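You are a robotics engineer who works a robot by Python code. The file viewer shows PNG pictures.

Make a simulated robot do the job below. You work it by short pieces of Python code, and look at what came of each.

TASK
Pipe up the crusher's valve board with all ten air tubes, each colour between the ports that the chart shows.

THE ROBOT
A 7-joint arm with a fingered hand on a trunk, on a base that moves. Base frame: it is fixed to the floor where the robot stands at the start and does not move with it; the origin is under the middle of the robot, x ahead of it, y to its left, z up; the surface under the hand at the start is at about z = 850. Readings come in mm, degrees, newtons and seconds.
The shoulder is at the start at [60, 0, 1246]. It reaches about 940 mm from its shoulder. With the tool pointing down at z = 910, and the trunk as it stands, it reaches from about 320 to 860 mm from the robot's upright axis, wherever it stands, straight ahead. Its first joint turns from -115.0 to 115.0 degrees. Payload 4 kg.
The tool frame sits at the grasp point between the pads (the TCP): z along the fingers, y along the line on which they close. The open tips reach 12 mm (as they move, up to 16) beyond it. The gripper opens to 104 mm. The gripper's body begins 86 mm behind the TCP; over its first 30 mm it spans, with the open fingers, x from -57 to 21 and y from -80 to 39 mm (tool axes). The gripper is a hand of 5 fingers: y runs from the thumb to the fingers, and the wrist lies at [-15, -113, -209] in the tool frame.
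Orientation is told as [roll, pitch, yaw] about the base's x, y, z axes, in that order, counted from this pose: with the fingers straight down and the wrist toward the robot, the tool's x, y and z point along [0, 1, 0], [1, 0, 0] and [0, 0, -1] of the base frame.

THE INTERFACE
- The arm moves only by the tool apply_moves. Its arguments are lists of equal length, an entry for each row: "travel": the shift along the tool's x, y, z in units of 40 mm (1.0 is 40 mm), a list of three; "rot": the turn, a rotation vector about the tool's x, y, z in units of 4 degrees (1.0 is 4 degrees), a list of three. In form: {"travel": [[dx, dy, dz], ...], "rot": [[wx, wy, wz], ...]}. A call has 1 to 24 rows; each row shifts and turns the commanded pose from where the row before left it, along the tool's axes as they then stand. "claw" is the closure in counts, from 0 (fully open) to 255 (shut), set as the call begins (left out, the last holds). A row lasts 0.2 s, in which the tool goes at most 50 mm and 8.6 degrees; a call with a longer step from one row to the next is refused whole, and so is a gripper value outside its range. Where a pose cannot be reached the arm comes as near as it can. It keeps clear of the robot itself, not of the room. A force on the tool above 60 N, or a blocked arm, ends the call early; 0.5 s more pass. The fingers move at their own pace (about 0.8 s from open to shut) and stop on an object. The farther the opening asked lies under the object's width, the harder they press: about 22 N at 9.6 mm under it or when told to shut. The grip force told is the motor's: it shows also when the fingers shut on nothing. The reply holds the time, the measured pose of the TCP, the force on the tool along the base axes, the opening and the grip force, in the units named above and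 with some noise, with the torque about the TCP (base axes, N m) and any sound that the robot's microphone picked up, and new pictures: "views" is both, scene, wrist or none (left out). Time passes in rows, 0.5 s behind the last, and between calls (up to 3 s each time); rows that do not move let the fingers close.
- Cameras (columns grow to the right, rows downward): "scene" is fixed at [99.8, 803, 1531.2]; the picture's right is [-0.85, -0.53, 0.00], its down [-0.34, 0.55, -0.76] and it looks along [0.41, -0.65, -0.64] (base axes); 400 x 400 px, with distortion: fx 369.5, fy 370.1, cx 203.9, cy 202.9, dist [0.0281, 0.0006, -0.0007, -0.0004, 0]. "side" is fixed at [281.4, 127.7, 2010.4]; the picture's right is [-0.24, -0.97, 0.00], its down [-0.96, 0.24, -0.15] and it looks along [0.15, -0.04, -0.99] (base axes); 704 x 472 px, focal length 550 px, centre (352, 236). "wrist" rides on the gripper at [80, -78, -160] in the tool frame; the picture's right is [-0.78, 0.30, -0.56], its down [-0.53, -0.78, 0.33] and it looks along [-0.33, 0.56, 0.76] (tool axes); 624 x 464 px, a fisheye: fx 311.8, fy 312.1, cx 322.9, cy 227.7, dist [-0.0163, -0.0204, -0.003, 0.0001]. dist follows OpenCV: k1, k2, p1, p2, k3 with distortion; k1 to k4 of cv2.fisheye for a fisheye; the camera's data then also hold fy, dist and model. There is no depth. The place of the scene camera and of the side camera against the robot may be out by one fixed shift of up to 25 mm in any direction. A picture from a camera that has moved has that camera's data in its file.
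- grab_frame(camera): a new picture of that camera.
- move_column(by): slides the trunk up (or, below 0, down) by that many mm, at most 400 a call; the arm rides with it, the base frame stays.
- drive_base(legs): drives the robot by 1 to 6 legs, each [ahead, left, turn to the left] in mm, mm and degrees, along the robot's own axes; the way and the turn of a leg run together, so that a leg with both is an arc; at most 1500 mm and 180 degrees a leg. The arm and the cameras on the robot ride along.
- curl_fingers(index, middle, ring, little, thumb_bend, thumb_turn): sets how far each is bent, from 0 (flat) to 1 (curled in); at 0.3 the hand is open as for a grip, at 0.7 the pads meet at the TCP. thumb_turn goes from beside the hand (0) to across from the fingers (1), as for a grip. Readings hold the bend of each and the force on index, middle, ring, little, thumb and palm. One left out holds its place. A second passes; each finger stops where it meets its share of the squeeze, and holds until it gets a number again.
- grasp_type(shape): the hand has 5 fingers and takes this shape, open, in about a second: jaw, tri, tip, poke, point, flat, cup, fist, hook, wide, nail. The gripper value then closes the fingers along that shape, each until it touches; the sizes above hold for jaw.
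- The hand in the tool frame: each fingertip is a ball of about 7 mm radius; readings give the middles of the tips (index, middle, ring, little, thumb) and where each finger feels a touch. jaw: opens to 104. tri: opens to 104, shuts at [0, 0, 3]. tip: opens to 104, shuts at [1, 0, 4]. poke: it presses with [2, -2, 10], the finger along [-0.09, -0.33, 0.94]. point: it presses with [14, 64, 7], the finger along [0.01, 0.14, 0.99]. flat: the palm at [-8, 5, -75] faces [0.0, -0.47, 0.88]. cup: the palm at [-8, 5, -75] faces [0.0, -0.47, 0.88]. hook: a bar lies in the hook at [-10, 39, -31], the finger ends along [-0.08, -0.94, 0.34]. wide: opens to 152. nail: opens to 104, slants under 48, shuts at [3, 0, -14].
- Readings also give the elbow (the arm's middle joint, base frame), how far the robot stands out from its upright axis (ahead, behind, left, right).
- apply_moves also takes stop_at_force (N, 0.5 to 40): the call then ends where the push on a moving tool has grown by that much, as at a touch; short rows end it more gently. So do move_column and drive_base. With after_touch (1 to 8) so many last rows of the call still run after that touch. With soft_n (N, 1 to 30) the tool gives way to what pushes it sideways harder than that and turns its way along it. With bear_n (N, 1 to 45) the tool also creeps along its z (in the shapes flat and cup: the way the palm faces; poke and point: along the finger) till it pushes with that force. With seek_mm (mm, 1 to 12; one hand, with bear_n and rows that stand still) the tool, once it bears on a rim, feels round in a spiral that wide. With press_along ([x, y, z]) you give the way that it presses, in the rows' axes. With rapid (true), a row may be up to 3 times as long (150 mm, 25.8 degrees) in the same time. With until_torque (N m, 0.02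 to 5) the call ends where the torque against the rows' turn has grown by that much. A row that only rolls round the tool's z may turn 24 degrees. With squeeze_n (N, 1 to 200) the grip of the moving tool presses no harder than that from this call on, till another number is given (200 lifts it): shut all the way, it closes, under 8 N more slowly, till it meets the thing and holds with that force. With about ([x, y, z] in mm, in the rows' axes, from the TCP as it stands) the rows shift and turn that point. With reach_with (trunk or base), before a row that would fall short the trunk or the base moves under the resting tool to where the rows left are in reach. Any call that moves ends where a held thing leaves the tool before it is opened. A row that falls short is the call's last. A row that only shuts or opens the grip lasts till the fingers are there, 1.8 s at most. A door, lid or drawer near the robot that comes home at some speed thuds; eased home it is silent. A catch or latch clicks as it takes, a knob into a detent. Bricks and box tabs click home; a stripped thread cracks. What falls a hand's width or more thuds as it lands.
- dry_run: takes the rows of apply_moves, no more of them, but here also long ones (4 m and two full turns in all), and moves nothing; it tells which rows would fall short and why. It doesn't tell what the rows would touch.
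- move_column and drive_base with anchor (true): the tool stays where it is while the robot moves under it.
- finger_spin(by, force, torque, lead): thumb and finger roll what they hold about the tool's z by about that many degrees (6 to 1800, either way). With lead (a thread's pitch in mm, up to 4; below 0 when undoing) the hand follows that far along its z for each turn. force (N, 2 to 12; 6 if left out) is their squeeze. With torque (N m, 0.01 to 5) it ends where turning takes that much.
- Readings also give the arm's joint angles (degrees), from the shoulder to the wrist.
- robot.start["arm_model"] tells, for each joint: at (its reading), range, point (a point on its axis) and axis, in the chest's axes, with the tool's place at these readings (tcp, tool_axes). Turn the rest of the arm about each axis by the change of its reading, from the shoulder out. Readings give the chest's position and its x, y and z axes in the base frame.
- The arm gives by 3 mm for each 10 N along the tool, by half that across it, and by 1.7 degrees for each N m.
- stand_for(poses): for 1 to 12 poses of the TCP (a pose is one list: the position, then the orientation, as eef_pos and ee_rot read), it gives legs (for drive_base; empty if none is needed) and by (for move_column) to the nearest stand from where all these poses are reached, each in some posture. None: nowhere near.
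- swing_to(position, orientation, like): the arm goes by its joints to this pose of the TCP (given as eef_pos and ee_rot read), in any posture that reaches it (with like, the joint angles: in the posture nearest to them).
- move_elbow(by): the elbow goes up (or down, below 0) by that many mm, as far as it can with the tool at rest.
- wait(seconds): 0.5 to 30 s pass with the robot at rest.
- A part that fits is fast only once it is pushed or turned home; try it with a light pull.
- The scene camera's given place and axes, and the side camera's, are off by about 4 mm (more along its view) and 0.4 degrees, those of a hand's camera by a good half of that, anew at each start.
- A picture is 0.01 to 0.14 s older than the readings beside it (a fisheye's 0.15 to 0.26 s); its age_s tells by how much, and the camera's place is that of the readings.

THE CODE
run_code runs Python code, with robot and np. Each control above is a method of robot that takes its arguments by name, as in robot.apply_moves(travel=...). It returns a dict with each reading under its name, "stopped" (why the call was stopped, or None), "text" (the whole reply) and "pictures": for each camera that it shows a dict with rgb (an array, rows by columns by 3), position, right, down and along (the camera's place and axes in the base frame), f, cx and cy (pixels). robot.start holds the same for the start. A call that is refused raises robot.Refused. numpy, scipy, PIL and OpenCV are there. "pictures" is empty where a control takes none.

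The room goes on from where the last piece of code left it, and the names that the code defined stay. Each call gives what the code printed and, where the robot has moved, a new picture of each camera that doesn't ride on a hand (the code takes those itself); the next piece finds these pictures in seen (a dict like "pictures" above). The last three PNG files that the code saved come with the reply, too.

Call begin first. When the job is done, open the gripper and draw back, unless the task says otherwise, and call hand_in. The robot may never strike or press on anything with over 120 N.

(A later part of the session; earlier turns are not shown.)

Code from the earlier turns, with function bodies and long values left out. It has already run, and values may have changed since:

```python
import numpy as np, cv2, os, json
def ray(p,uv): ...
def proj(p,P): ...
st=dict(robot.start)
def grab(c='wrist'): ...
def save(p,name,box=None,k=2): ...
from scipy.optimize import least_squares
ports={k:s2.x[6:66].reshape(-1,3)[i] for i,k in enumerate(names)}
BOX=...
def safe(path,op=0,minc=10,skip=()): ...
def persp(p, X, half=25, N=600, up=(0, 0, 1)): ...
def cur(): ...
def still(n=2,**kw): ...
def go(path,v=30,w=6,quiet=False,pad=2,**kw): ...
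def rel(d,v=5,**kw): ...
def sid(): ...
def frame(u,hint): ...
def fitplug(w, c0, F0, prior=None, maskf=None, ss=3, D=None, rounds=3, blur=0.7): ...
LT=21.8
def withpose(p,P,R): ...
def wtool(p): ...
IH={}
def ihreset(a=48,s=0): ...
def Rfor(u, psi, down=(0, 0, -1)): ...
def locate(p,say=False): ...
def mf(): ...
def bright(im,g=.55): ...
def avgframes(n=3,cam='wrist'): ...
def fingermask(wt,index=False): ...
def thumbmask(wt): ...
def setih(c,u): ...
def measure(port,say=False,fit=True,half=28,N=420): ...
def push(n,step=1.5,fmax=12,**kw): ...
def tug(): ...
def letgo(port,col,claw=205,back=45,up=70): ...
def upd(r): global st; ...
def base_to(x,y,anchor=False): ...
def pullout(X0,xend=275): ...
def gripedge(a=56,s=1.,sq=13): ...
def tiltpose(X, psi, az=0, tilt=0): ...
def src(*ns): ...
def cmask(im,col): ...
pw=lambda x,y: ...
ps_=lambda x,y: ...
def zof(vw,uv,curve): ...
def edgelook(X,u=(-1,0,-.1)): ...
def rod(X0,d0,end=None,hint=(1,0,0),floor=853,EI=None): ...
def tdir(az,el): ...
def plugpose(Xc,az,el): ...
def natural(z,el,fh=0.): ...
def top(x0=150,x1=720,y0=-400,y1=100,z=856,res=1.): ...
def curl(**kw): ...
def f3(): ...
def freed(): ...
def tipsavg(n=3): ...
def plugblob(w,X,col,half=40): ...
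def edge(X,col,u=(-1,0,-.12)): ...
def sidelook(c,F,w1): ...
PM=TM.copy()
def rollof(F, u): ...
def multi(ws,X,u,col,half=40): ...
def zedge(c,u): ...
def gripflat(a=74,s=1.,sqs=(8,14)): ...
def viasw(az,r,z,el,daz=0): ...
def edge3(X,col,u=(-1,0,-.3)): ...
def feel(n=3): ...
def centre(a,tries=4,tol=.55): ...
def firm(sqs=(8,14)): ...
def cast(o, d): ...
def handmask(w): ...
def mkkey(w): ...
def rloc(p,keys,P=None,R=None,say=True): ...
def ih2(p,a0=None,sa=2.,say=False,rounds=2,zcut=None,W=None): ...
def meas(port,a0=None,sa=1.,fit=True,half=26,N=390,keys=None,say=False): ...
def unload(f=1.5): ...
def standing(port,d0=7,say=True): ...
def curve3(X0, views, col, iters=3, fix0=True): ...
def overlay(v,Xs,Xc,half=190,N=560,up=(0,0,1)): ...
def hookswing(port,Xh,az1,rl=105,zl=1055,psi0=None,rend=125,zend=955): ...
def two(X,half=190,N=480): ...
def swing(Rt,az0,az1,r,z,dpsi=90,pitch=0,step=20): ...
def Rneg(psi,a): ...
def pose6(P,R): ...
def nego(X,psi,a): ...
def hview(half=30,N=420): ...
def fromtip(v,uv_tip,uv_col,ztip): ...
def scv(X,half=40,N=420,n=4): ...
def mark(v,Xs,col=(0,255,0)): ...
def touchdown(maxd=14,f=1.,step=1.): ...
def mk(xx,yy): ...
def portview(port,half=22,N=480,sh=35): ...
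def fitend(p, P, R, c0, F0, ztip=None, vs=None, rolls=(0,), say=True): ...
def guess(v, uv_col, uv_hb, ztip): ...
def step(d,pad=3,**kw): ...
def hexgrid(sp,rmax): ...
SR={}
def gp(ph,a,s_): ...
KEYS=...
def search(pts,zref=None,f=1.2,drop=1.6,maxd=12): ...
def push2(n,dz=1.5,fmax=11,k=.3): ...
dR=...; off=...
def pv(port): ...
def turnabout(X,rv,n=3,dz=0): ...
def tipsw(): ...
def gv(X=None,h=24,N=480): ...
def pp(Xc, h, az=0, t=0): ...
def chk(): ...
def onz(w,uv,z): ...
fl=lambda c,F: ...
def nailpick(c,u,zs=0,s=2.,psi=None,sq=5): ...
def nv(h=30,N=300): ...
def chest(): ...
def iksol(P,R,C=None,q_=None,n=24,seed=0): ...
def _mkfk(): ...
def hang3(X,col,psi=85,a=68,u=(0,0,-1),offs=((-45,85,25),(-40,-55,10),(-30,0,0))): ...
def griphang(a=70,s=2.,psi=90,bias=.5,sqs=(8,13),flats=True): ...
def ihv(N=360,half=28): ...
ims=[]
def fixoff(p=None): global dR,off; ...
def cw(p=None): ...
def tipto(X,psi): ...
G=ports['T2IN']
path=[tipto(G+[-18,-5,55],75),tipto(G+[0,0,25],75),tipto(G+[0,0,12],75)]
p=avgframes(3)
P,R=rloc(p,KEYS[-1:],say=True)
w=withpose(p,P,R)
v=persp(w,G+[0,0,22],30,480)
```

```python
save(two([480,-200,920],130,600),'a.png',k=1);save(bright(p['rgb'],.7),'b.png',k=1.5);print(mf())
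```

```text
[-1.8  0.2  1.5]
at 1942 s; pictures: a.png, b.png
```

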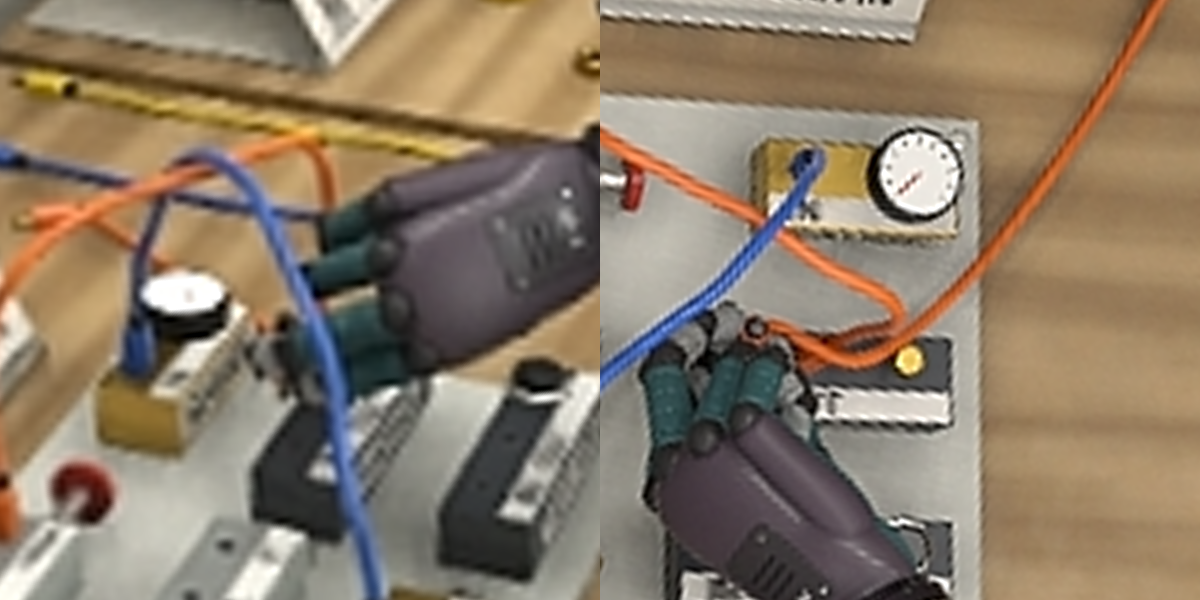

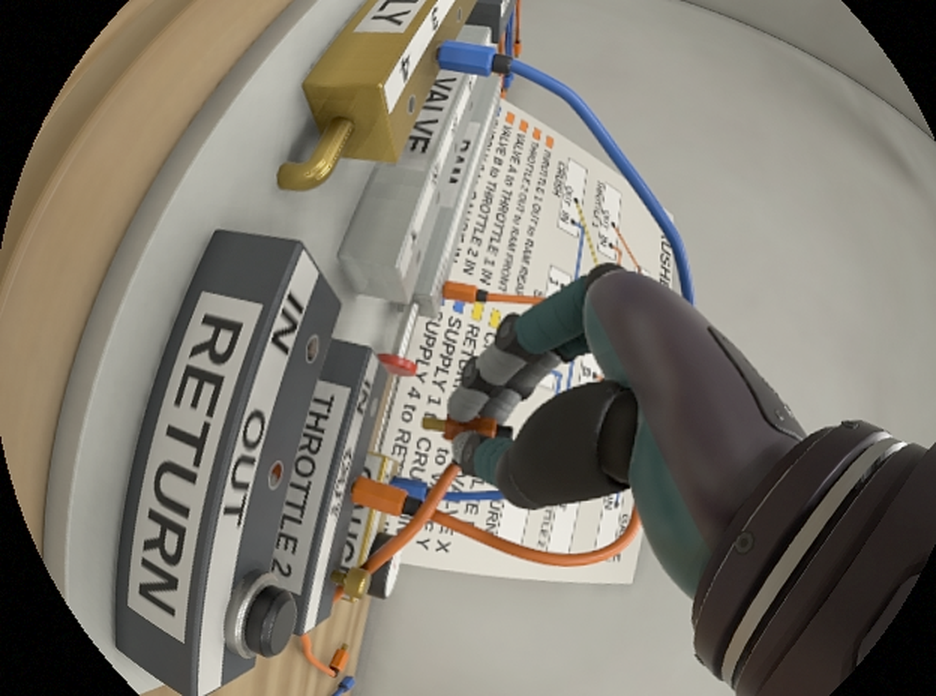

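```python
def axisfeel(n=6,rad=6.3):
    O=[];T=[]
    for i in range(n):
        still(1);o,_=feel(1);O.append(o);T.append([st['fingertips'][j] for j in (0,1,4)])
    import warnings
    with warnings.catch_warnings():
        warnings.simplefilter('ignore');O=np.nanmean(O,0)
    T=np.mean(T,0);N_=O/np.linalg.norm(O,axis=1,keepdims=True);A_=T+O+rad*N_;return A_,N_
def ih3(p=None,n=6,w=.8):
    # picture across the view, touch along it
    A_,N_=axisfeel(n);ok=np.isfinite(A_).all(1);A_=A_[ok];p=p or avgframes(2);wt=wtool(p);m0=fingermask(wt,False);a0=IH['a']
    def pr(c,F):
        u=F[:,2];d=A_-c;d=d-np.outer(d@u,u);n_=np.cross([0,1,0],u);n_/=np.linalg.norm(n_)
        return np.r_[(d@n_)/w*3,(d[:,1])/3.,(np.degrees(np.arctan2(u[0],u[2]))-a0)/5]
    c0,F0=IH['c'].copy(),IH['F']
    if len(A_)==3:
        u=A_[0]-A_[1];u/=np.linalg.norm(u);u=u+IH['u'];u/=np.linalg.norm(u);m=A_.mean(0);c0=m+u*((c0-m)@u);F0=frame(u,F0[:,0])
    c,F,e=fitplug(wt,c0,F0,prior=pr,maskf=m0,rounds=3)
    u=F[:,2];IH.update(c=c,F=F,e=e,p=p,u=u,tip=c+u*LT,a=np.degrees(np.arctan2(u[0],u[2])),yaw=np.degrees(np.arcsin(u[1])),s=(c-PM)@u);print('touch axis pts',A_.round(1).tolist())
    return ihv()
setih([1.2,.8,8.4],[.8,-.2,.55])
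path=[tipto(G+[-2,0,20],58)]
if safe(path,op=2,minc=5): go(path,v=3,w=2.5,quiet=True,stop_at_force=3);still(2);chk()
im=ih3();P,R=rloc(IH['p'],KEYS[-1:],say=True);tip=P+R@IH['tip'];print('tip-port',tip-G,'tilt',np.degrees((R@IH['u'])[:2]))
save(np.hstack([im,bright(mark(scv(G+[0,0,22],40,360,n=6),[G,tip,P+R@IH['c']]),.7),persp(sid(),G+[0,0,40],60,360,up=(1,0,0))['rgb']]),'a.png',k=1.2)
```

```text
ff [1.7, 4.5, 5.0] tips [[9.1, 7.1, 4.2], [-8.7, 11.6, 4.8], [0.4, -9.7, 2.8]] F [-0.3  0.1  0.1] q [36.0, 68.0, 26.0, 116.0, -30.0, -59.0, -82.0]
touch axis pts [[2.7, 0.1, 10.5], [-4.7, 0.8, 2.4], [-2.1, 1.9, 7.2]]
a 46.3 yaw 2.8 s 2.6 c [-0.4 -0.3  7.6] tip [15.3  0.7 22.7] e 0.87
rloc [-0.3  0.5 -0.1] [0.02, -0.01, 0.27] n 118 near 60 med px 0.17
tip-port [ 2.8  0.7 22.1] tilt [15.3  7.2]
at 1947 s; pictures: scene, side, a.png
```

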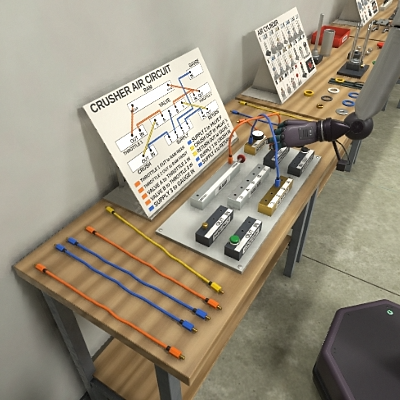

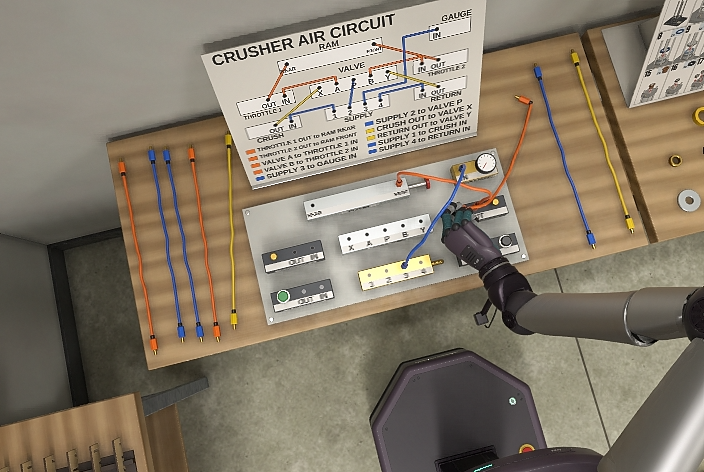

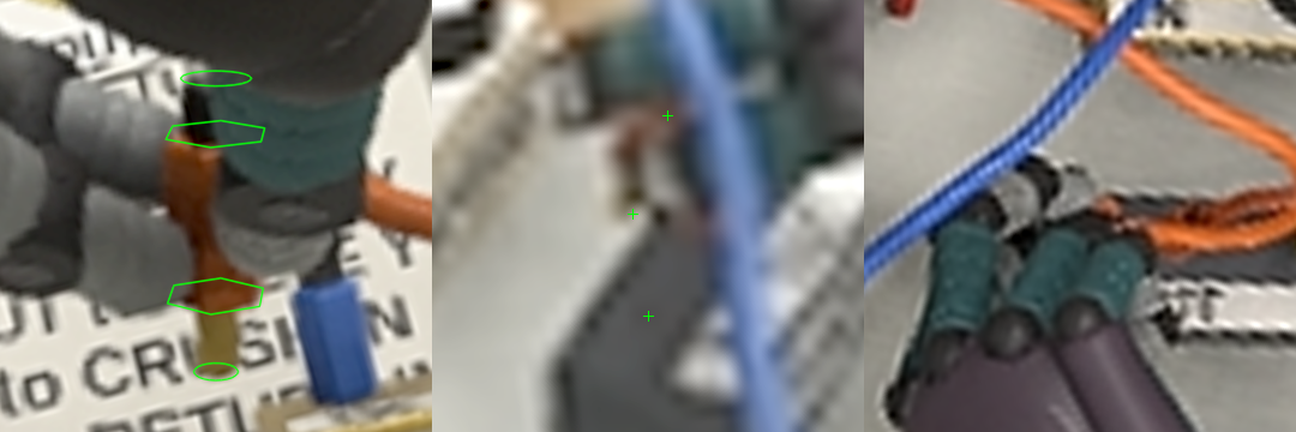

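```python
def settip(tip,a,yaw):
    u=np.array([np.sin(np.radians(a))*np.cos(np.radians(yaw)),np.sin(np.radians(yaw)),np.cos(np.radians(a))*np.cos(np.radians(yaw))]);setih(np.array(tip)-u*LT,u)
def look(port,h=20,N=420,keys=None,say=False,sc=True):
    global off,dR
    X=ports[port];p=avgframes(3);P,R=rloc(p,keys or KEYS[-1:],say=say);Pc,Rc=cur();off=P-Pc;dR=R@Rc.T;w=withpose(p,P,R);tip=P+R@IH['tip'];u=R@IH['u']
    print('tip-port',tip-X,'tilt',np.degrees(u[:2]),'F',mf());v=persp(w,X+[0,0,h*.6],h,N);IH['v']=v
    im=mark(v,[X]);v2=dict(v);v2['rgb']=im;im=mark(v2,[tip,tip-u*10.8,tip-u*32.8],(255,0,0))
    return bright(np.hstack([im]+([mark(scv(X+[0,0,15],30,N,n=6),[X,tip,tip-u*LT])] if sc else [])),.7)
settip([15.5,.7,22.6],52,-4)
path=[tipto(G+[0,0,12],58),tipto(G+[0,0,4],58)]
if safe(path,op=2,minc=2): go(path,v=3,w=2,quiet=True,stop_at_force=2.5);still(2);chk()
save(look('T2IN',24,480),'a.png',k=1.2)
```

```text
ff [1.6, 4.5, 5.1] tips [[9.1, 7.1, 4.2], [-8.7, 11.6, 4.8], [0.4, -9.7, 2.8]] F [-0.1  0.4 -0.1] q [33.0, 66.0, 25.0, 115.0, -22.0, -51.0, -85.0]
tip-port [ 0.2 -0.8  5.1] tilt [0.3 0.1] F [-0.1  0.4 -0.1]
at 1950 s; pictures: scene, side, a.png
```

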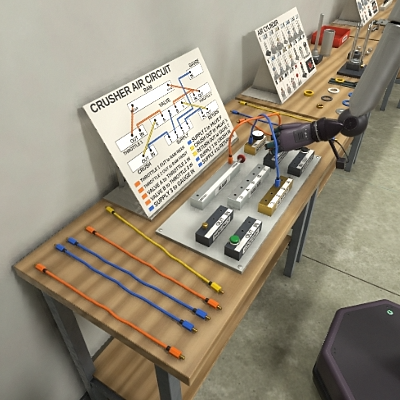

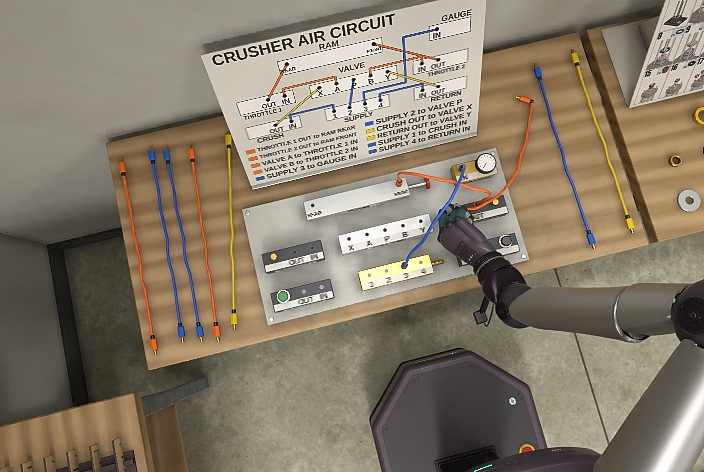

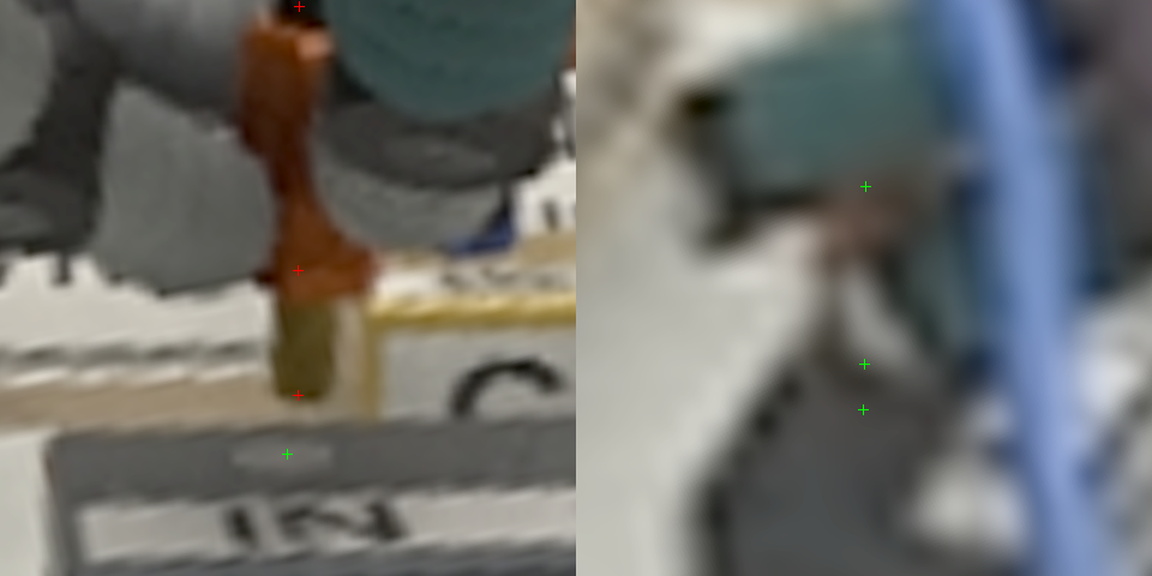

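```python
def outline(v,im,keys,col=(255,255,0)):
    for k in keys:
        b=BOX[k];x0,x1,y0,y1,z0,z1=np.ravel(b)
        cv2.polylines(im,[np.round(proj(v,[[x0,y0,z1],[x1,y0,z1],[x1,y1,z1],[x0,y1,z1]])*16).astype(np.int32)],True,col,1,cv2.LINE_AA,4)
    return im
print(BOX['t2'])
settip([14.7,1.2,24.7],43,-4)
go([tipto(G+[0,0,4],58)],v=2,w=2,quiet=True,stop_at_force=2.5);still(2);chk()
im=look('T2IN',24,480,sc=False);vs=scv(G+[0,0,10],40,480,n=8);tip=cur()[0]+off+dR@cur()[1]@IH['tip']
save(np.hstack([im,bright(outline(vs,mark(vs,[G,tip,tip+[0,0,22]]),['t2']),.7)]),'a.png',k=1.2)
```

```text
(429, 468, -232, -110, 850, 892)
ff [1.6, 4.5, 5.2] tips [[9.1, 7.1, 4.2], [-8.7, 11.6, 4.8], [0.4, -9.7, 2.8]] F [-0.5  0.1 -0. ] q [36.0, 62.0, 28.0, 113.0, -26.0, -38.0, -77.0]
tip-port [0.6 0.9 4.5] tilt [0.1 0. ] F [-0.5  0.1 -0. ]
at 1952 s; pictures: scene, side, a.png
```

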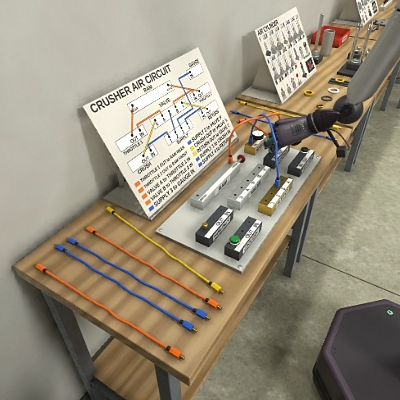

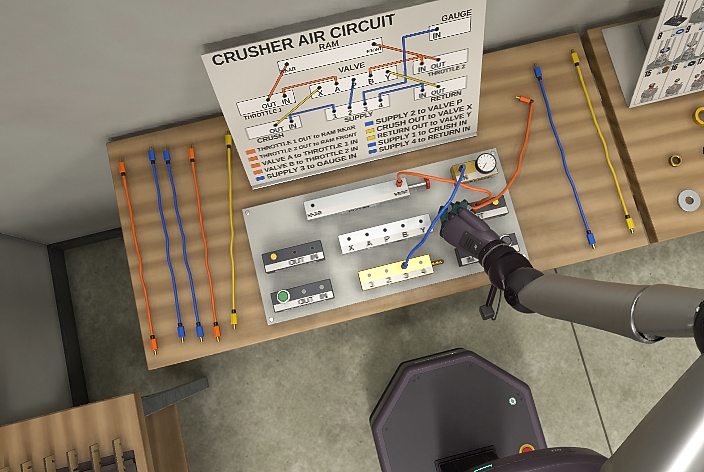

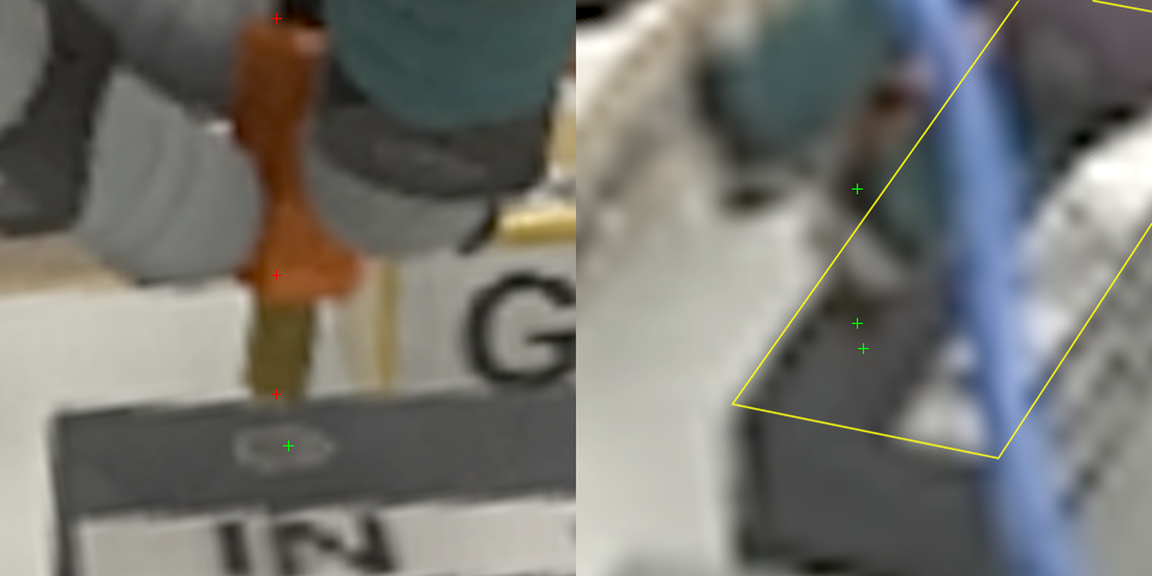

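```python
def lower(maxd=12,f=1.2,dz=.9):
    f0=mf()[2];z=0;o=[]
    while z<maxd:
        r=step([0,0,-dz]);z+=dz;F_=mf();o.append(round(float(F_[2]-f0),1))
        if r['stopped'] or F_[2]-f0>f: break
    print('lowered %.1f'%z,o,mf());return z
lower();still(2);chk();save(look('T2IN',20,480,sc=False),'a.png',k=1.2)
```

```text
lowered 7.2 [0.6, 0.3, 0.2, -0.3, -0.3, -0.1, 0.4, 2.6] [-1.4 -0.2  2.6]
ff [1.1, 6.0, 7.3] tips [[8.1, 5.1, 2.2], [-8.1, 11.4, 4.8], [0.0, -8.8, 3.4]] F [-1.1 -0.3  3.2] q [36.0, 64.0, 28.0, 112.0, -26.0, -38.0, -77.0]
tip-port [ 0.3 -0.2 -2.5] tilt [0.2 0. ] F [-1.1 -0.3  3.2]
at 1960 s; pictures: scene, side, a.png
```

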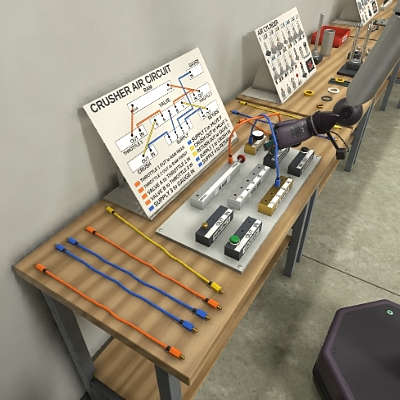

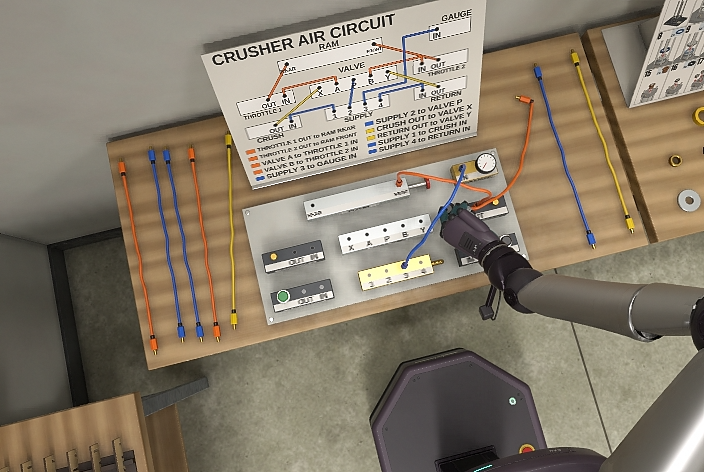

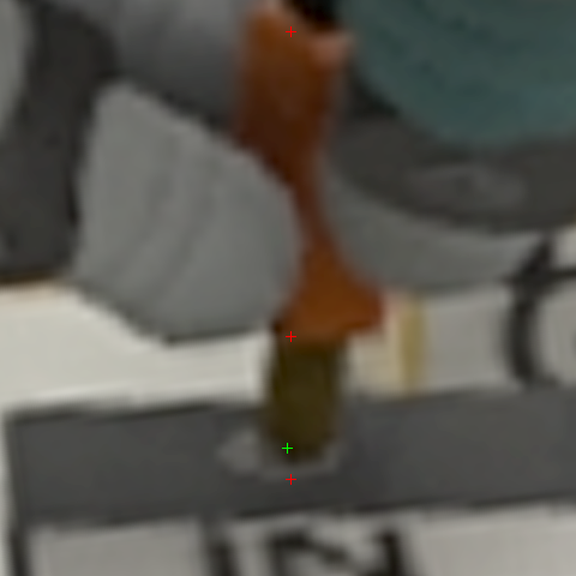

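```python
step([0,0,1.6]);step([-.5,1.4,0]);im0=look('T2IN',20,480,sc=False);lower(7,2.5);still(2);chk();save(np.hstack([im0,look('T2IN',20,480,sc=False)]),'a.png',k=1.2)
```

```text
tip-port [-0.7  0.3 -1.9] tilt [0.2 0. ] F [ 0.3 -0.7  0.1]
lowered 1.8 [0.5, 2.6] [-0.9  0.3  2.7]
ff [1.8, 6.5, 6.4] tips [[7.5, 5.8, 3.0], [-9.0, 12.1, 5.6], [0.0, -9.3, 3.4]] F [-1.1  0.3  3.1] q [36.0, 64.0, 28.0, 113.0, -26.0, -38.0, -77.0]
tip-port [-0.4  1.  -2.8] tilt [0.3 0. ] F [-1.1  0.3  3.1]
at 1964 s; pictures: scene, side, a.png
```

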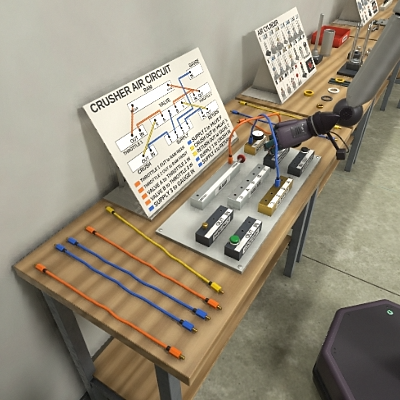

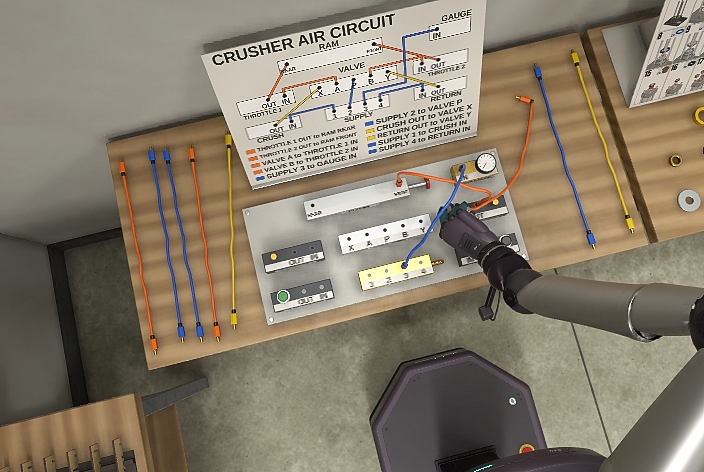

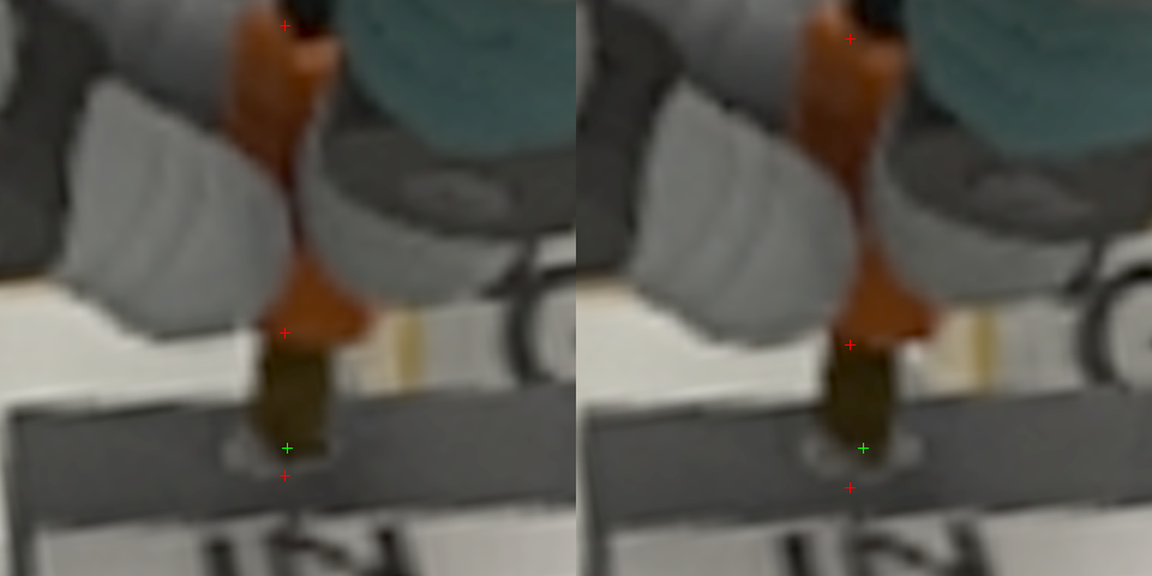

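```python
def lean(port,n=6,depth=.5):
    A_,N_=axisfeel(n);P,R=cur()[0]+off,dR@cur()[1];W=P+A_@R.T-ports[port];ok=np.isfinite(W).all(1);m=W[ok].mean(0)
    t=m[:2]/(m[2]+depth);print('axis pts',W.round(1).tolist(),'lean of top (deg)',np.degrees(np.arctan(t)),'F',mf());return m
m=lean('T2IN',8)
save(bright(mark(scv(G+[0,0,15],30,480,n=8),[G,G+m]),.6),'a.png',k=1)
```

```text
axis pts [[2.8, 0.9, 18.4], [-2.0, -0.4, 26.9], [-0.3, -0.9, 24.8]] lean of top (deg) [ 0.5 -0.4] F [-0.9  0.2  1.7]
at 1966 s; pictures: scene, side, a.png
```

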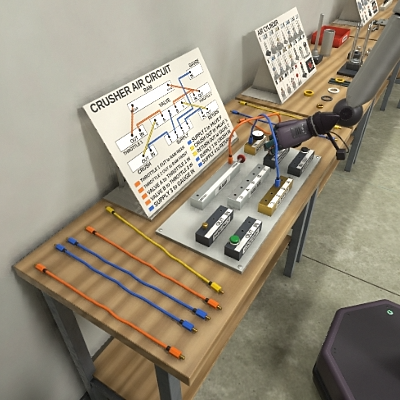

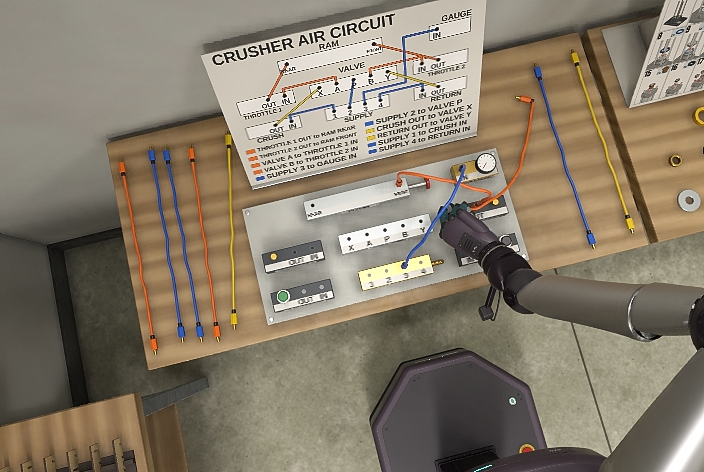

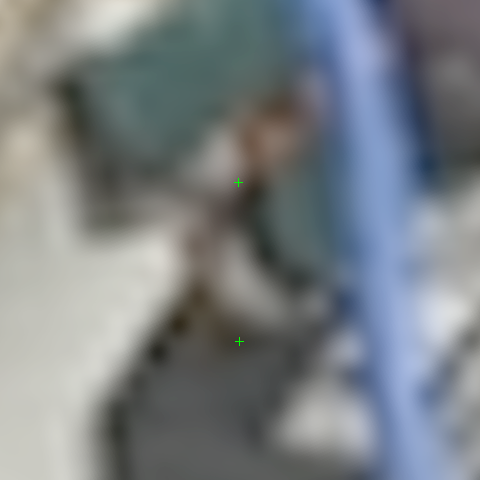

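```python
step([0,0,2.2]);print(mf())
ok=search([(0,0),(-1.3,0),(1.3,0),(-2.6,0),(2.6,0)],f=1.0,drop=1.3,maxd=7);print(ok,SR)
still(2);chk();save(look('T2IN',20,480,sc=False),'a.png',k=1.2)
```

```text
[-0.1 -0.7 -0.1]
(0.0,0.0) -2.1 | (-1.3,0.0) -1.8 | (1.3,0.0) -2.0 | (-2.6,0.0) -2.4 | (2.6,0.0) -3.1 | 
False {'pos': array([ 2.6,  0. , -0.3]), 'Z': [np.float64(-2.1255000000000006), np.float64(-1.7590000000000008), np.float64(-1.9935000000000007), np.float64(-2.4270000000000005), np.float64(-3.125000000000001)]}
ff [1.1, 5.4, 5.7] tips [[7.3, 4.4, 2.2], [-8.8, 12.4, 4.3], [0.3, -9.2, 2.7]] F [-0.3 -0.2  0.1] q [36.0, 63.0, 27.0, 112.0, -26.0, -38.0, -76.0]
tip-port [ 2.1 -0.8 -1.7] tilt [0.2 0. ] F [-0.3 -0.2  0.1]
at 1988 s; pictures: scene, side, a.png
```

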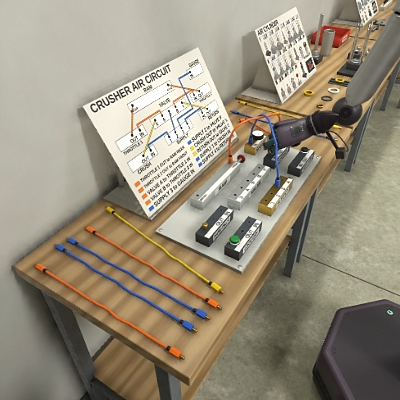

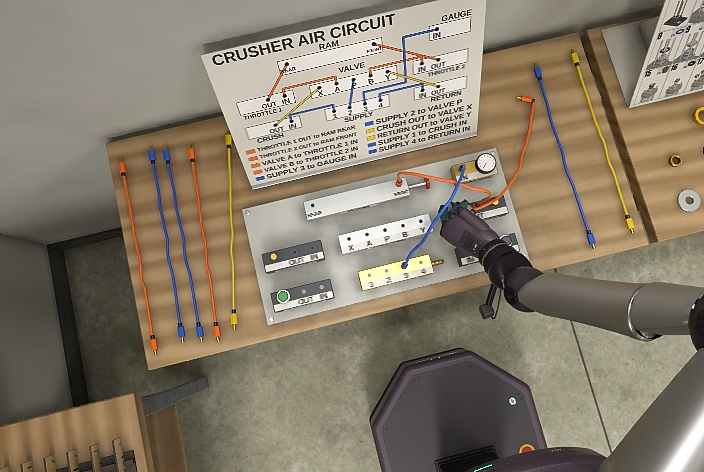

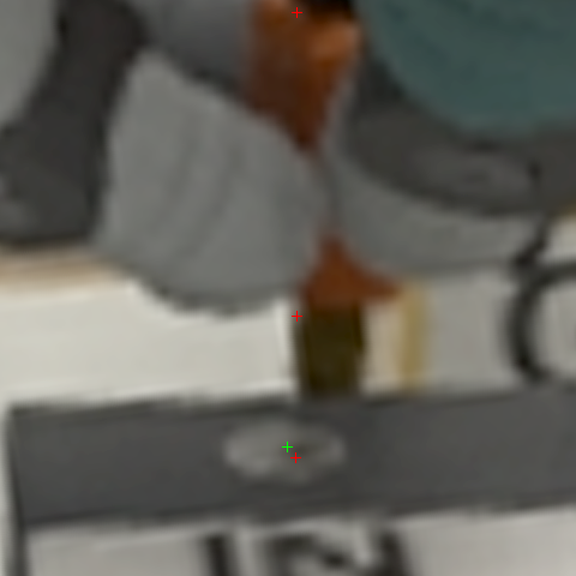

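```python
rel([-4,0,14],v=5,quiet=True);still(2);A_,N_=axisfeel(6);print(A_);p=avgframes(3);wt=wtool(p);m0=fingermask(wt,False);res=[]
for a0 in (10,20,30,40):
    u=np.array([np.sin(np.radians(a0)),0,np.cos(np.radians(a0))]);M=np.array([-4,1.2,3.8])
    def pr(c,F):
        u=F[:,2];d=M-c;d=d-u*(d@u);return d/.7
    c,F,e=fitplug(wt,M+u*6,frame(u,[0,1,0]),prior=pr,maskf=m0,rounds=3);res.append((e,c,F));print(a0,c,F[:,2]*100,round(e,2))
e,c,F=min(res,key=lambda r:r[0]);IH.update(p=p,F=F);setih(c,F[:,2]);IH['e']=e
save(np.hstack([ihv(480),bright(persp(wt,c,28,480,up=-F[:,2])['rgb'],.6)]),'a.png',k=1.2);chk()
```

```text
[[-0.9  4.8 12.5]
 [-5.1  0.9  3.7]
 [-4.8  1.2  3.4]]
10 [-3.3  2.1 11.5] [10.3 11.1 98.8] 0.4
20 [-0.8  2.  11.2] [27.1 11.1 95.6] 0.38
30 [-0.8  1.9 10.9] [27.1 11.1 95.6] 0.39
40 [-1.   2.3 11.6] [27.2 11.2 95.6] 0.37
a 15.9 yaw 6.4 s 7.6 c [-1.   2.3 11.6] tip [ 4.9  4.7 32.4] e 0.37
ff [0.9, 5.7, 6.1] tips [[7.3, 4.4, 2.2], [-8.8, 12.4, 4.3], [0.3, -9.2, 2.7]] F [ 0.1 -0.4 -0.1] q [36.0, 61.0, 28.0, 114.0, -26.0, -38.0, -76.0]
at 1992 s; pictures: scene, side, a.png
```

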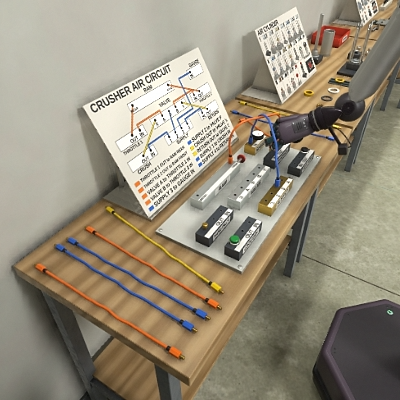

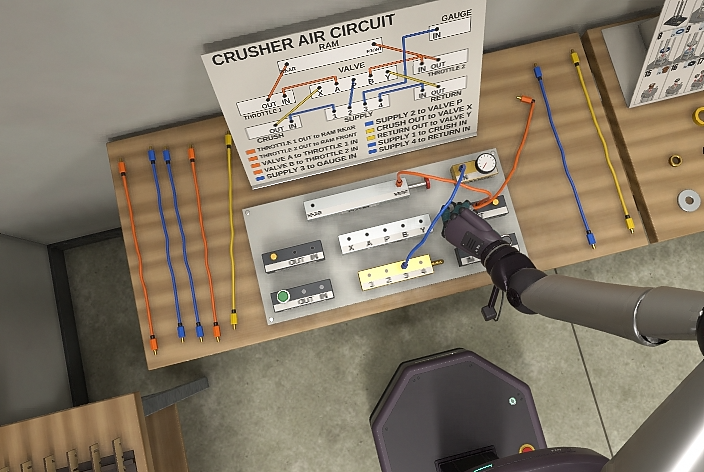

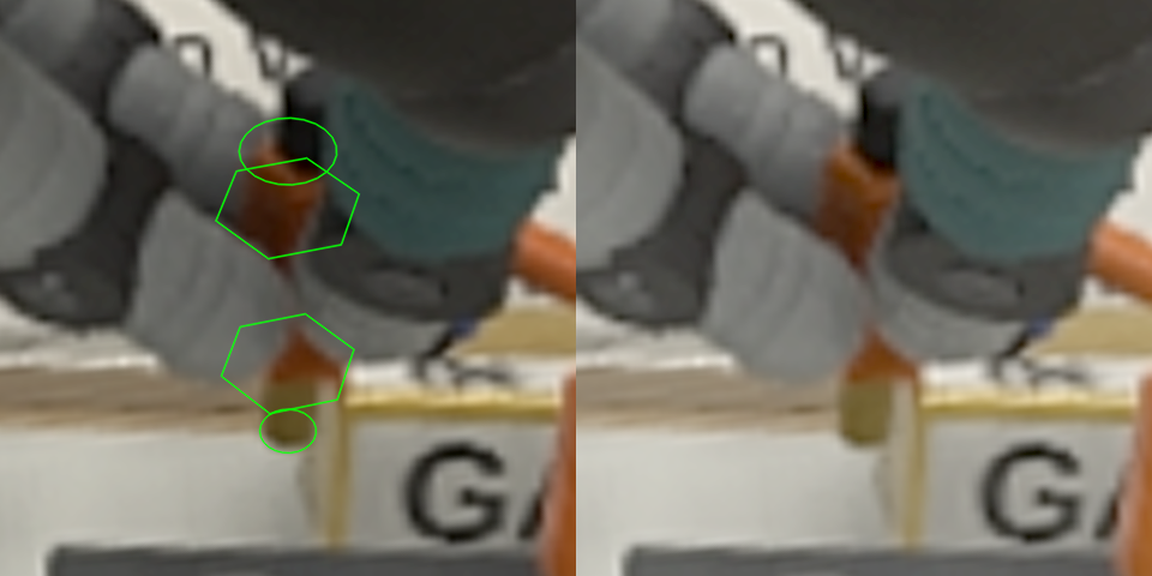

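```python
def ihpts(v,tip_px,top_px,M,L=40.):
    o=v['position'];d1=ray(v,np.array(tip_px,float))[0];d2=ray(v,np.array(top_px,float))[0];L0=np.linalg.norm(M-o)
    def f(x):
        a_=o+d1*x[0];b_=o+d2*x[1];u=(a_-b_)/np.linalg.norm(a_-b_);d=M-a_;d-=u*(d@u);return np.r_[(np.linalg.norm(a_-b_)-L)*3,d]
    s=least_squares(f,[L0+12,L0-8]);a_=o+d1*s.x[0];b_=o+d2*s.x[1];u=(a_-b_)/np.linalg.norm(a_-b_);setih(a_-u*LT,u);print('a %.1f yaw %.1f tip %s res %s'%(IH['a'],IH['yaw'],IH['tip'],s.fun))
v=persp(wt,c,28,480,up=-F[:,2]);ihpts(v,(241.7,356.7),(258,77),np.array([-4.6,1.2,3.6]))
path=[tipto(G+[0,0,14],58),tipto(G+[0,0,5],58)]
if safe(path,op=2,minc=2): go(path,v=3,w=2.5,quiet=True,stop_at_force=2.5);still(2);chk()
save(look('T2IN',24,480),'a.png',k=1.2)
```

```text
a 25.9 yaw 4.1 tip [ 6.6  2.4 27.3] res [ 0.   0.3  0.7 -0.2]
ff [0.0, 6.3, 6.8] tips [[7.7, 5.0, 2.5], [-8.8, 12.4, 4.3], [2.7, -7.2, 3.4]] F [-0.2  0.1  0.1] q [35.0, 58.0, 32.0, 105.0, -24.0, -8.0, -67.0]
tip-port [-0.1  1.   4.9] tilt [-0.1 -0.2] F [-0.2  0.1  0.1]
at 1995 s; pictures: scene, side, a.png
```

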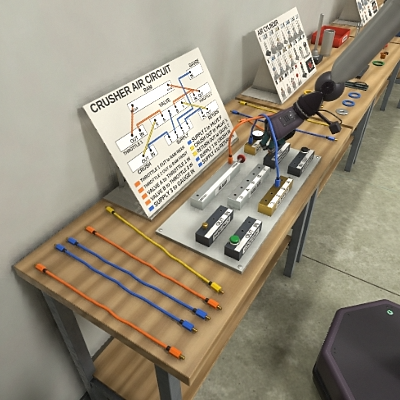

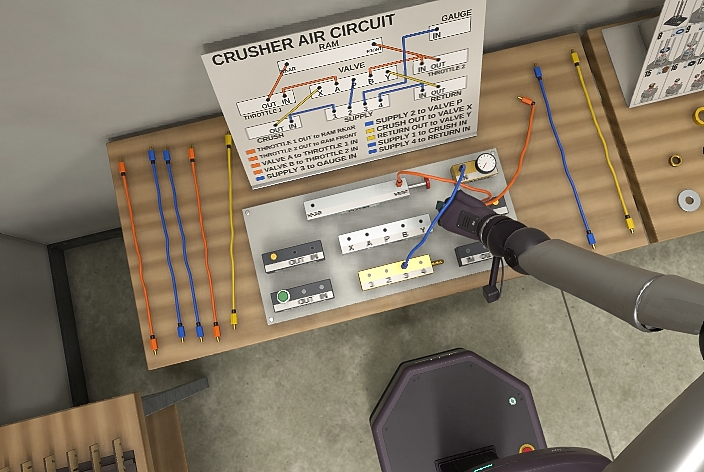

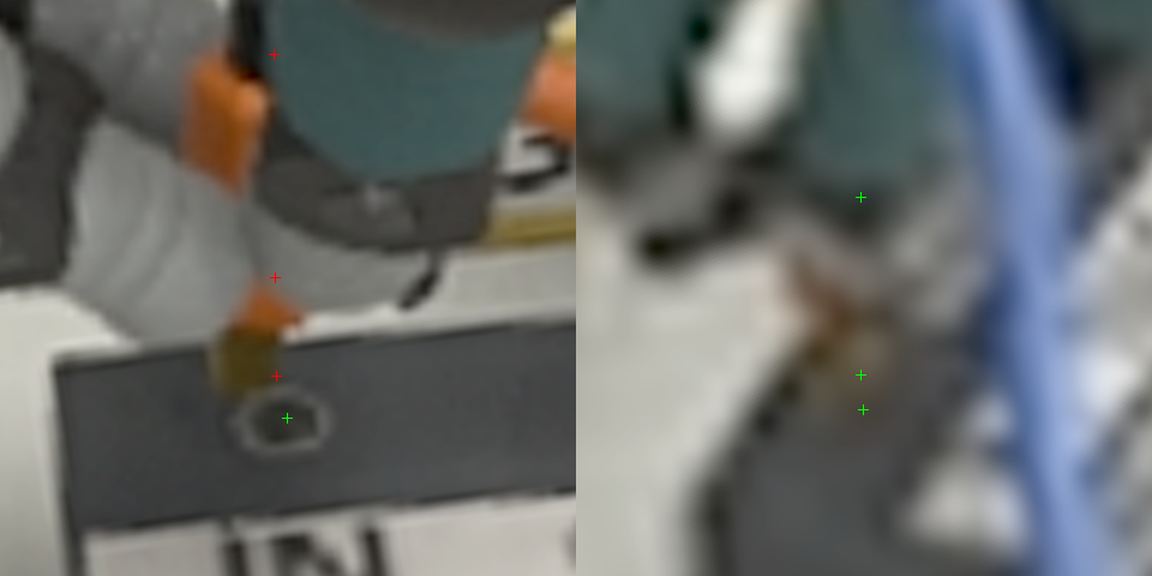

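```python
step([-1.4,-3.3,-1.5]);im0=look('T2IN',20,480,sc=False);chk()
save(im0,'a.png',k=1.2)
```

```text
tip-port [-1.1 -2.9  3.4] tilt [-0.1 -0.1] F [-0.2 -0.1 -0.1]
ff [0.1, 6.3, 6.8] tips [[7.7, 5.0, 2.5], [-8.8, 12.4, 4.3], [2.7, -7.2, 3.4]] F [-0.2 -0.1 -0.1] q [36.0, 58.0, 32.0, 105.0, -25.0, -8.0, -67.0]
at 1996 s; pictures: scene, side, a.png
```

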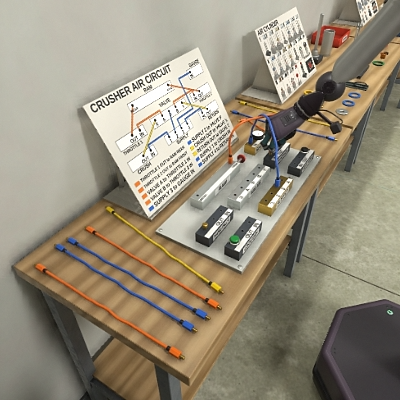

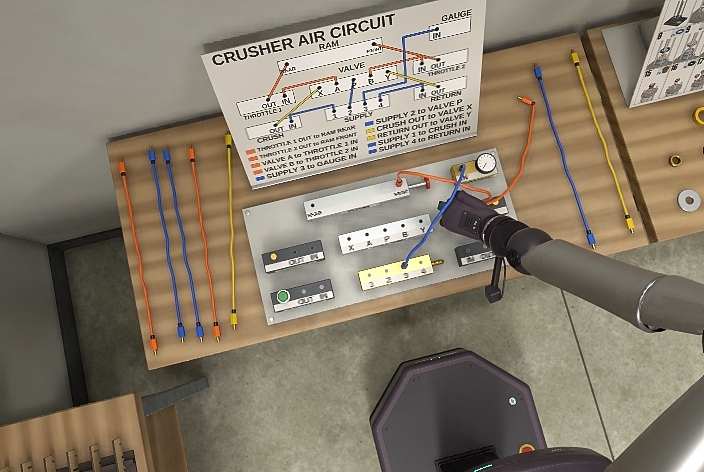

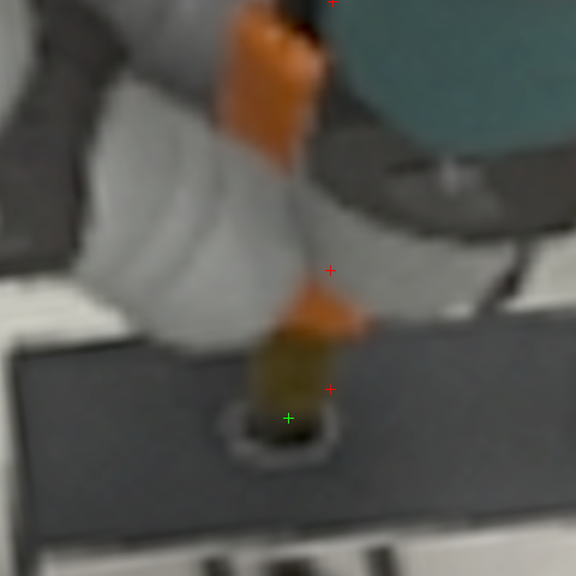

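```python
lower(8,2.,1.);chk();save(look('T2IN',20,480,sc=False),'a.png',k=1.2)
```

```text
lowered 5.0 [0.2, -0.2, 0.0, 0.2, 2.0] [-0.  -0.4  1.9]
ff [0.1, 6.6, 7.1] tips [[7.7, 5.0, 2.5], [-8.8, 12.4, 4.3], [2.7, -7.2, 3.4]] F [-0.  -0.4  1.9] q [35.0, 59.0, 31.0, 104.0, -25.0, -8.0, -67.0]
tip-port [-1.  -2.4 -1.5] tilt [-0.1 -0.2] F [-0.  -0.4  1.9]
at 2001 s; pictures: scene, side, a.png
```

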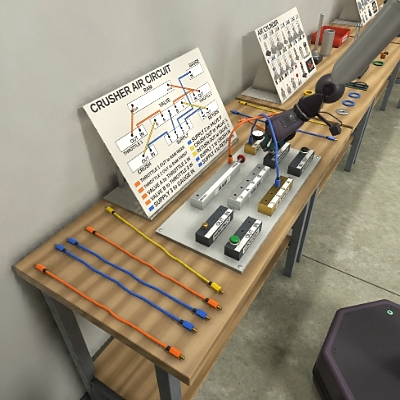

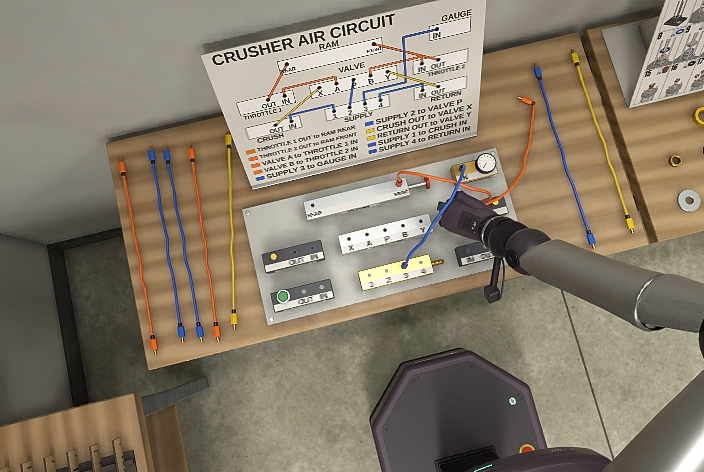

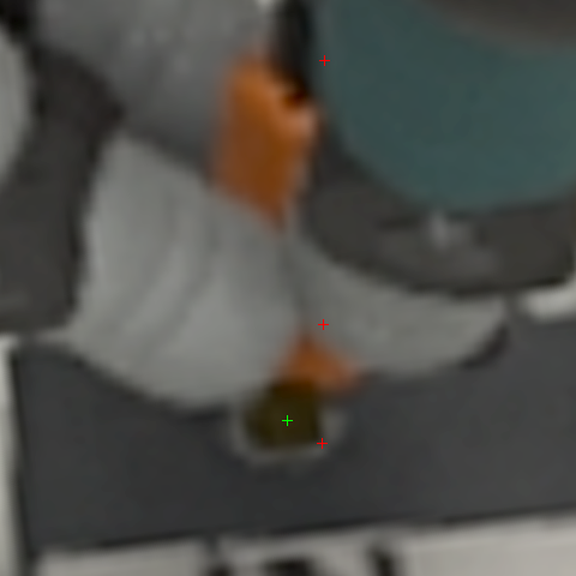

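```python
push2(4,1.3,8,k=0);chk();save(look('T2IN',20,480,sc=False),'a.png',k=1.2)
```

```text
1.3 [-0.1 -0.2  3. ] [0.0, 6.7, 7.2]  | 2.6 [ 0.1 -0.2  3.5] [0.1, 7.0, 7.3]  | 3.9 [-0.2 -0.5  4.7] [0.1, 7.2, 7.7]  | 5.2 [-0.6 -0.1  5.5] [0.0, 7.6, 7.9]  | 
ff [0.0, 7.6, 7.9] tips [[7.7, 5.0, 2.5], [-8.5, 12.0, 3.7], [2.7, -7.2, 3.4]] F [-0.6 -0.1  5.5] q [35.0, 59.0, 31.0, 104.0, -25.0, -9.0, -67.0]
tip-port [-1.6 -1.9 -4.9] tilt [ 0.  -0.1] F [-0.6 -0.1  5.5]
at 2004 s; pictures: scene, side, a.png
```

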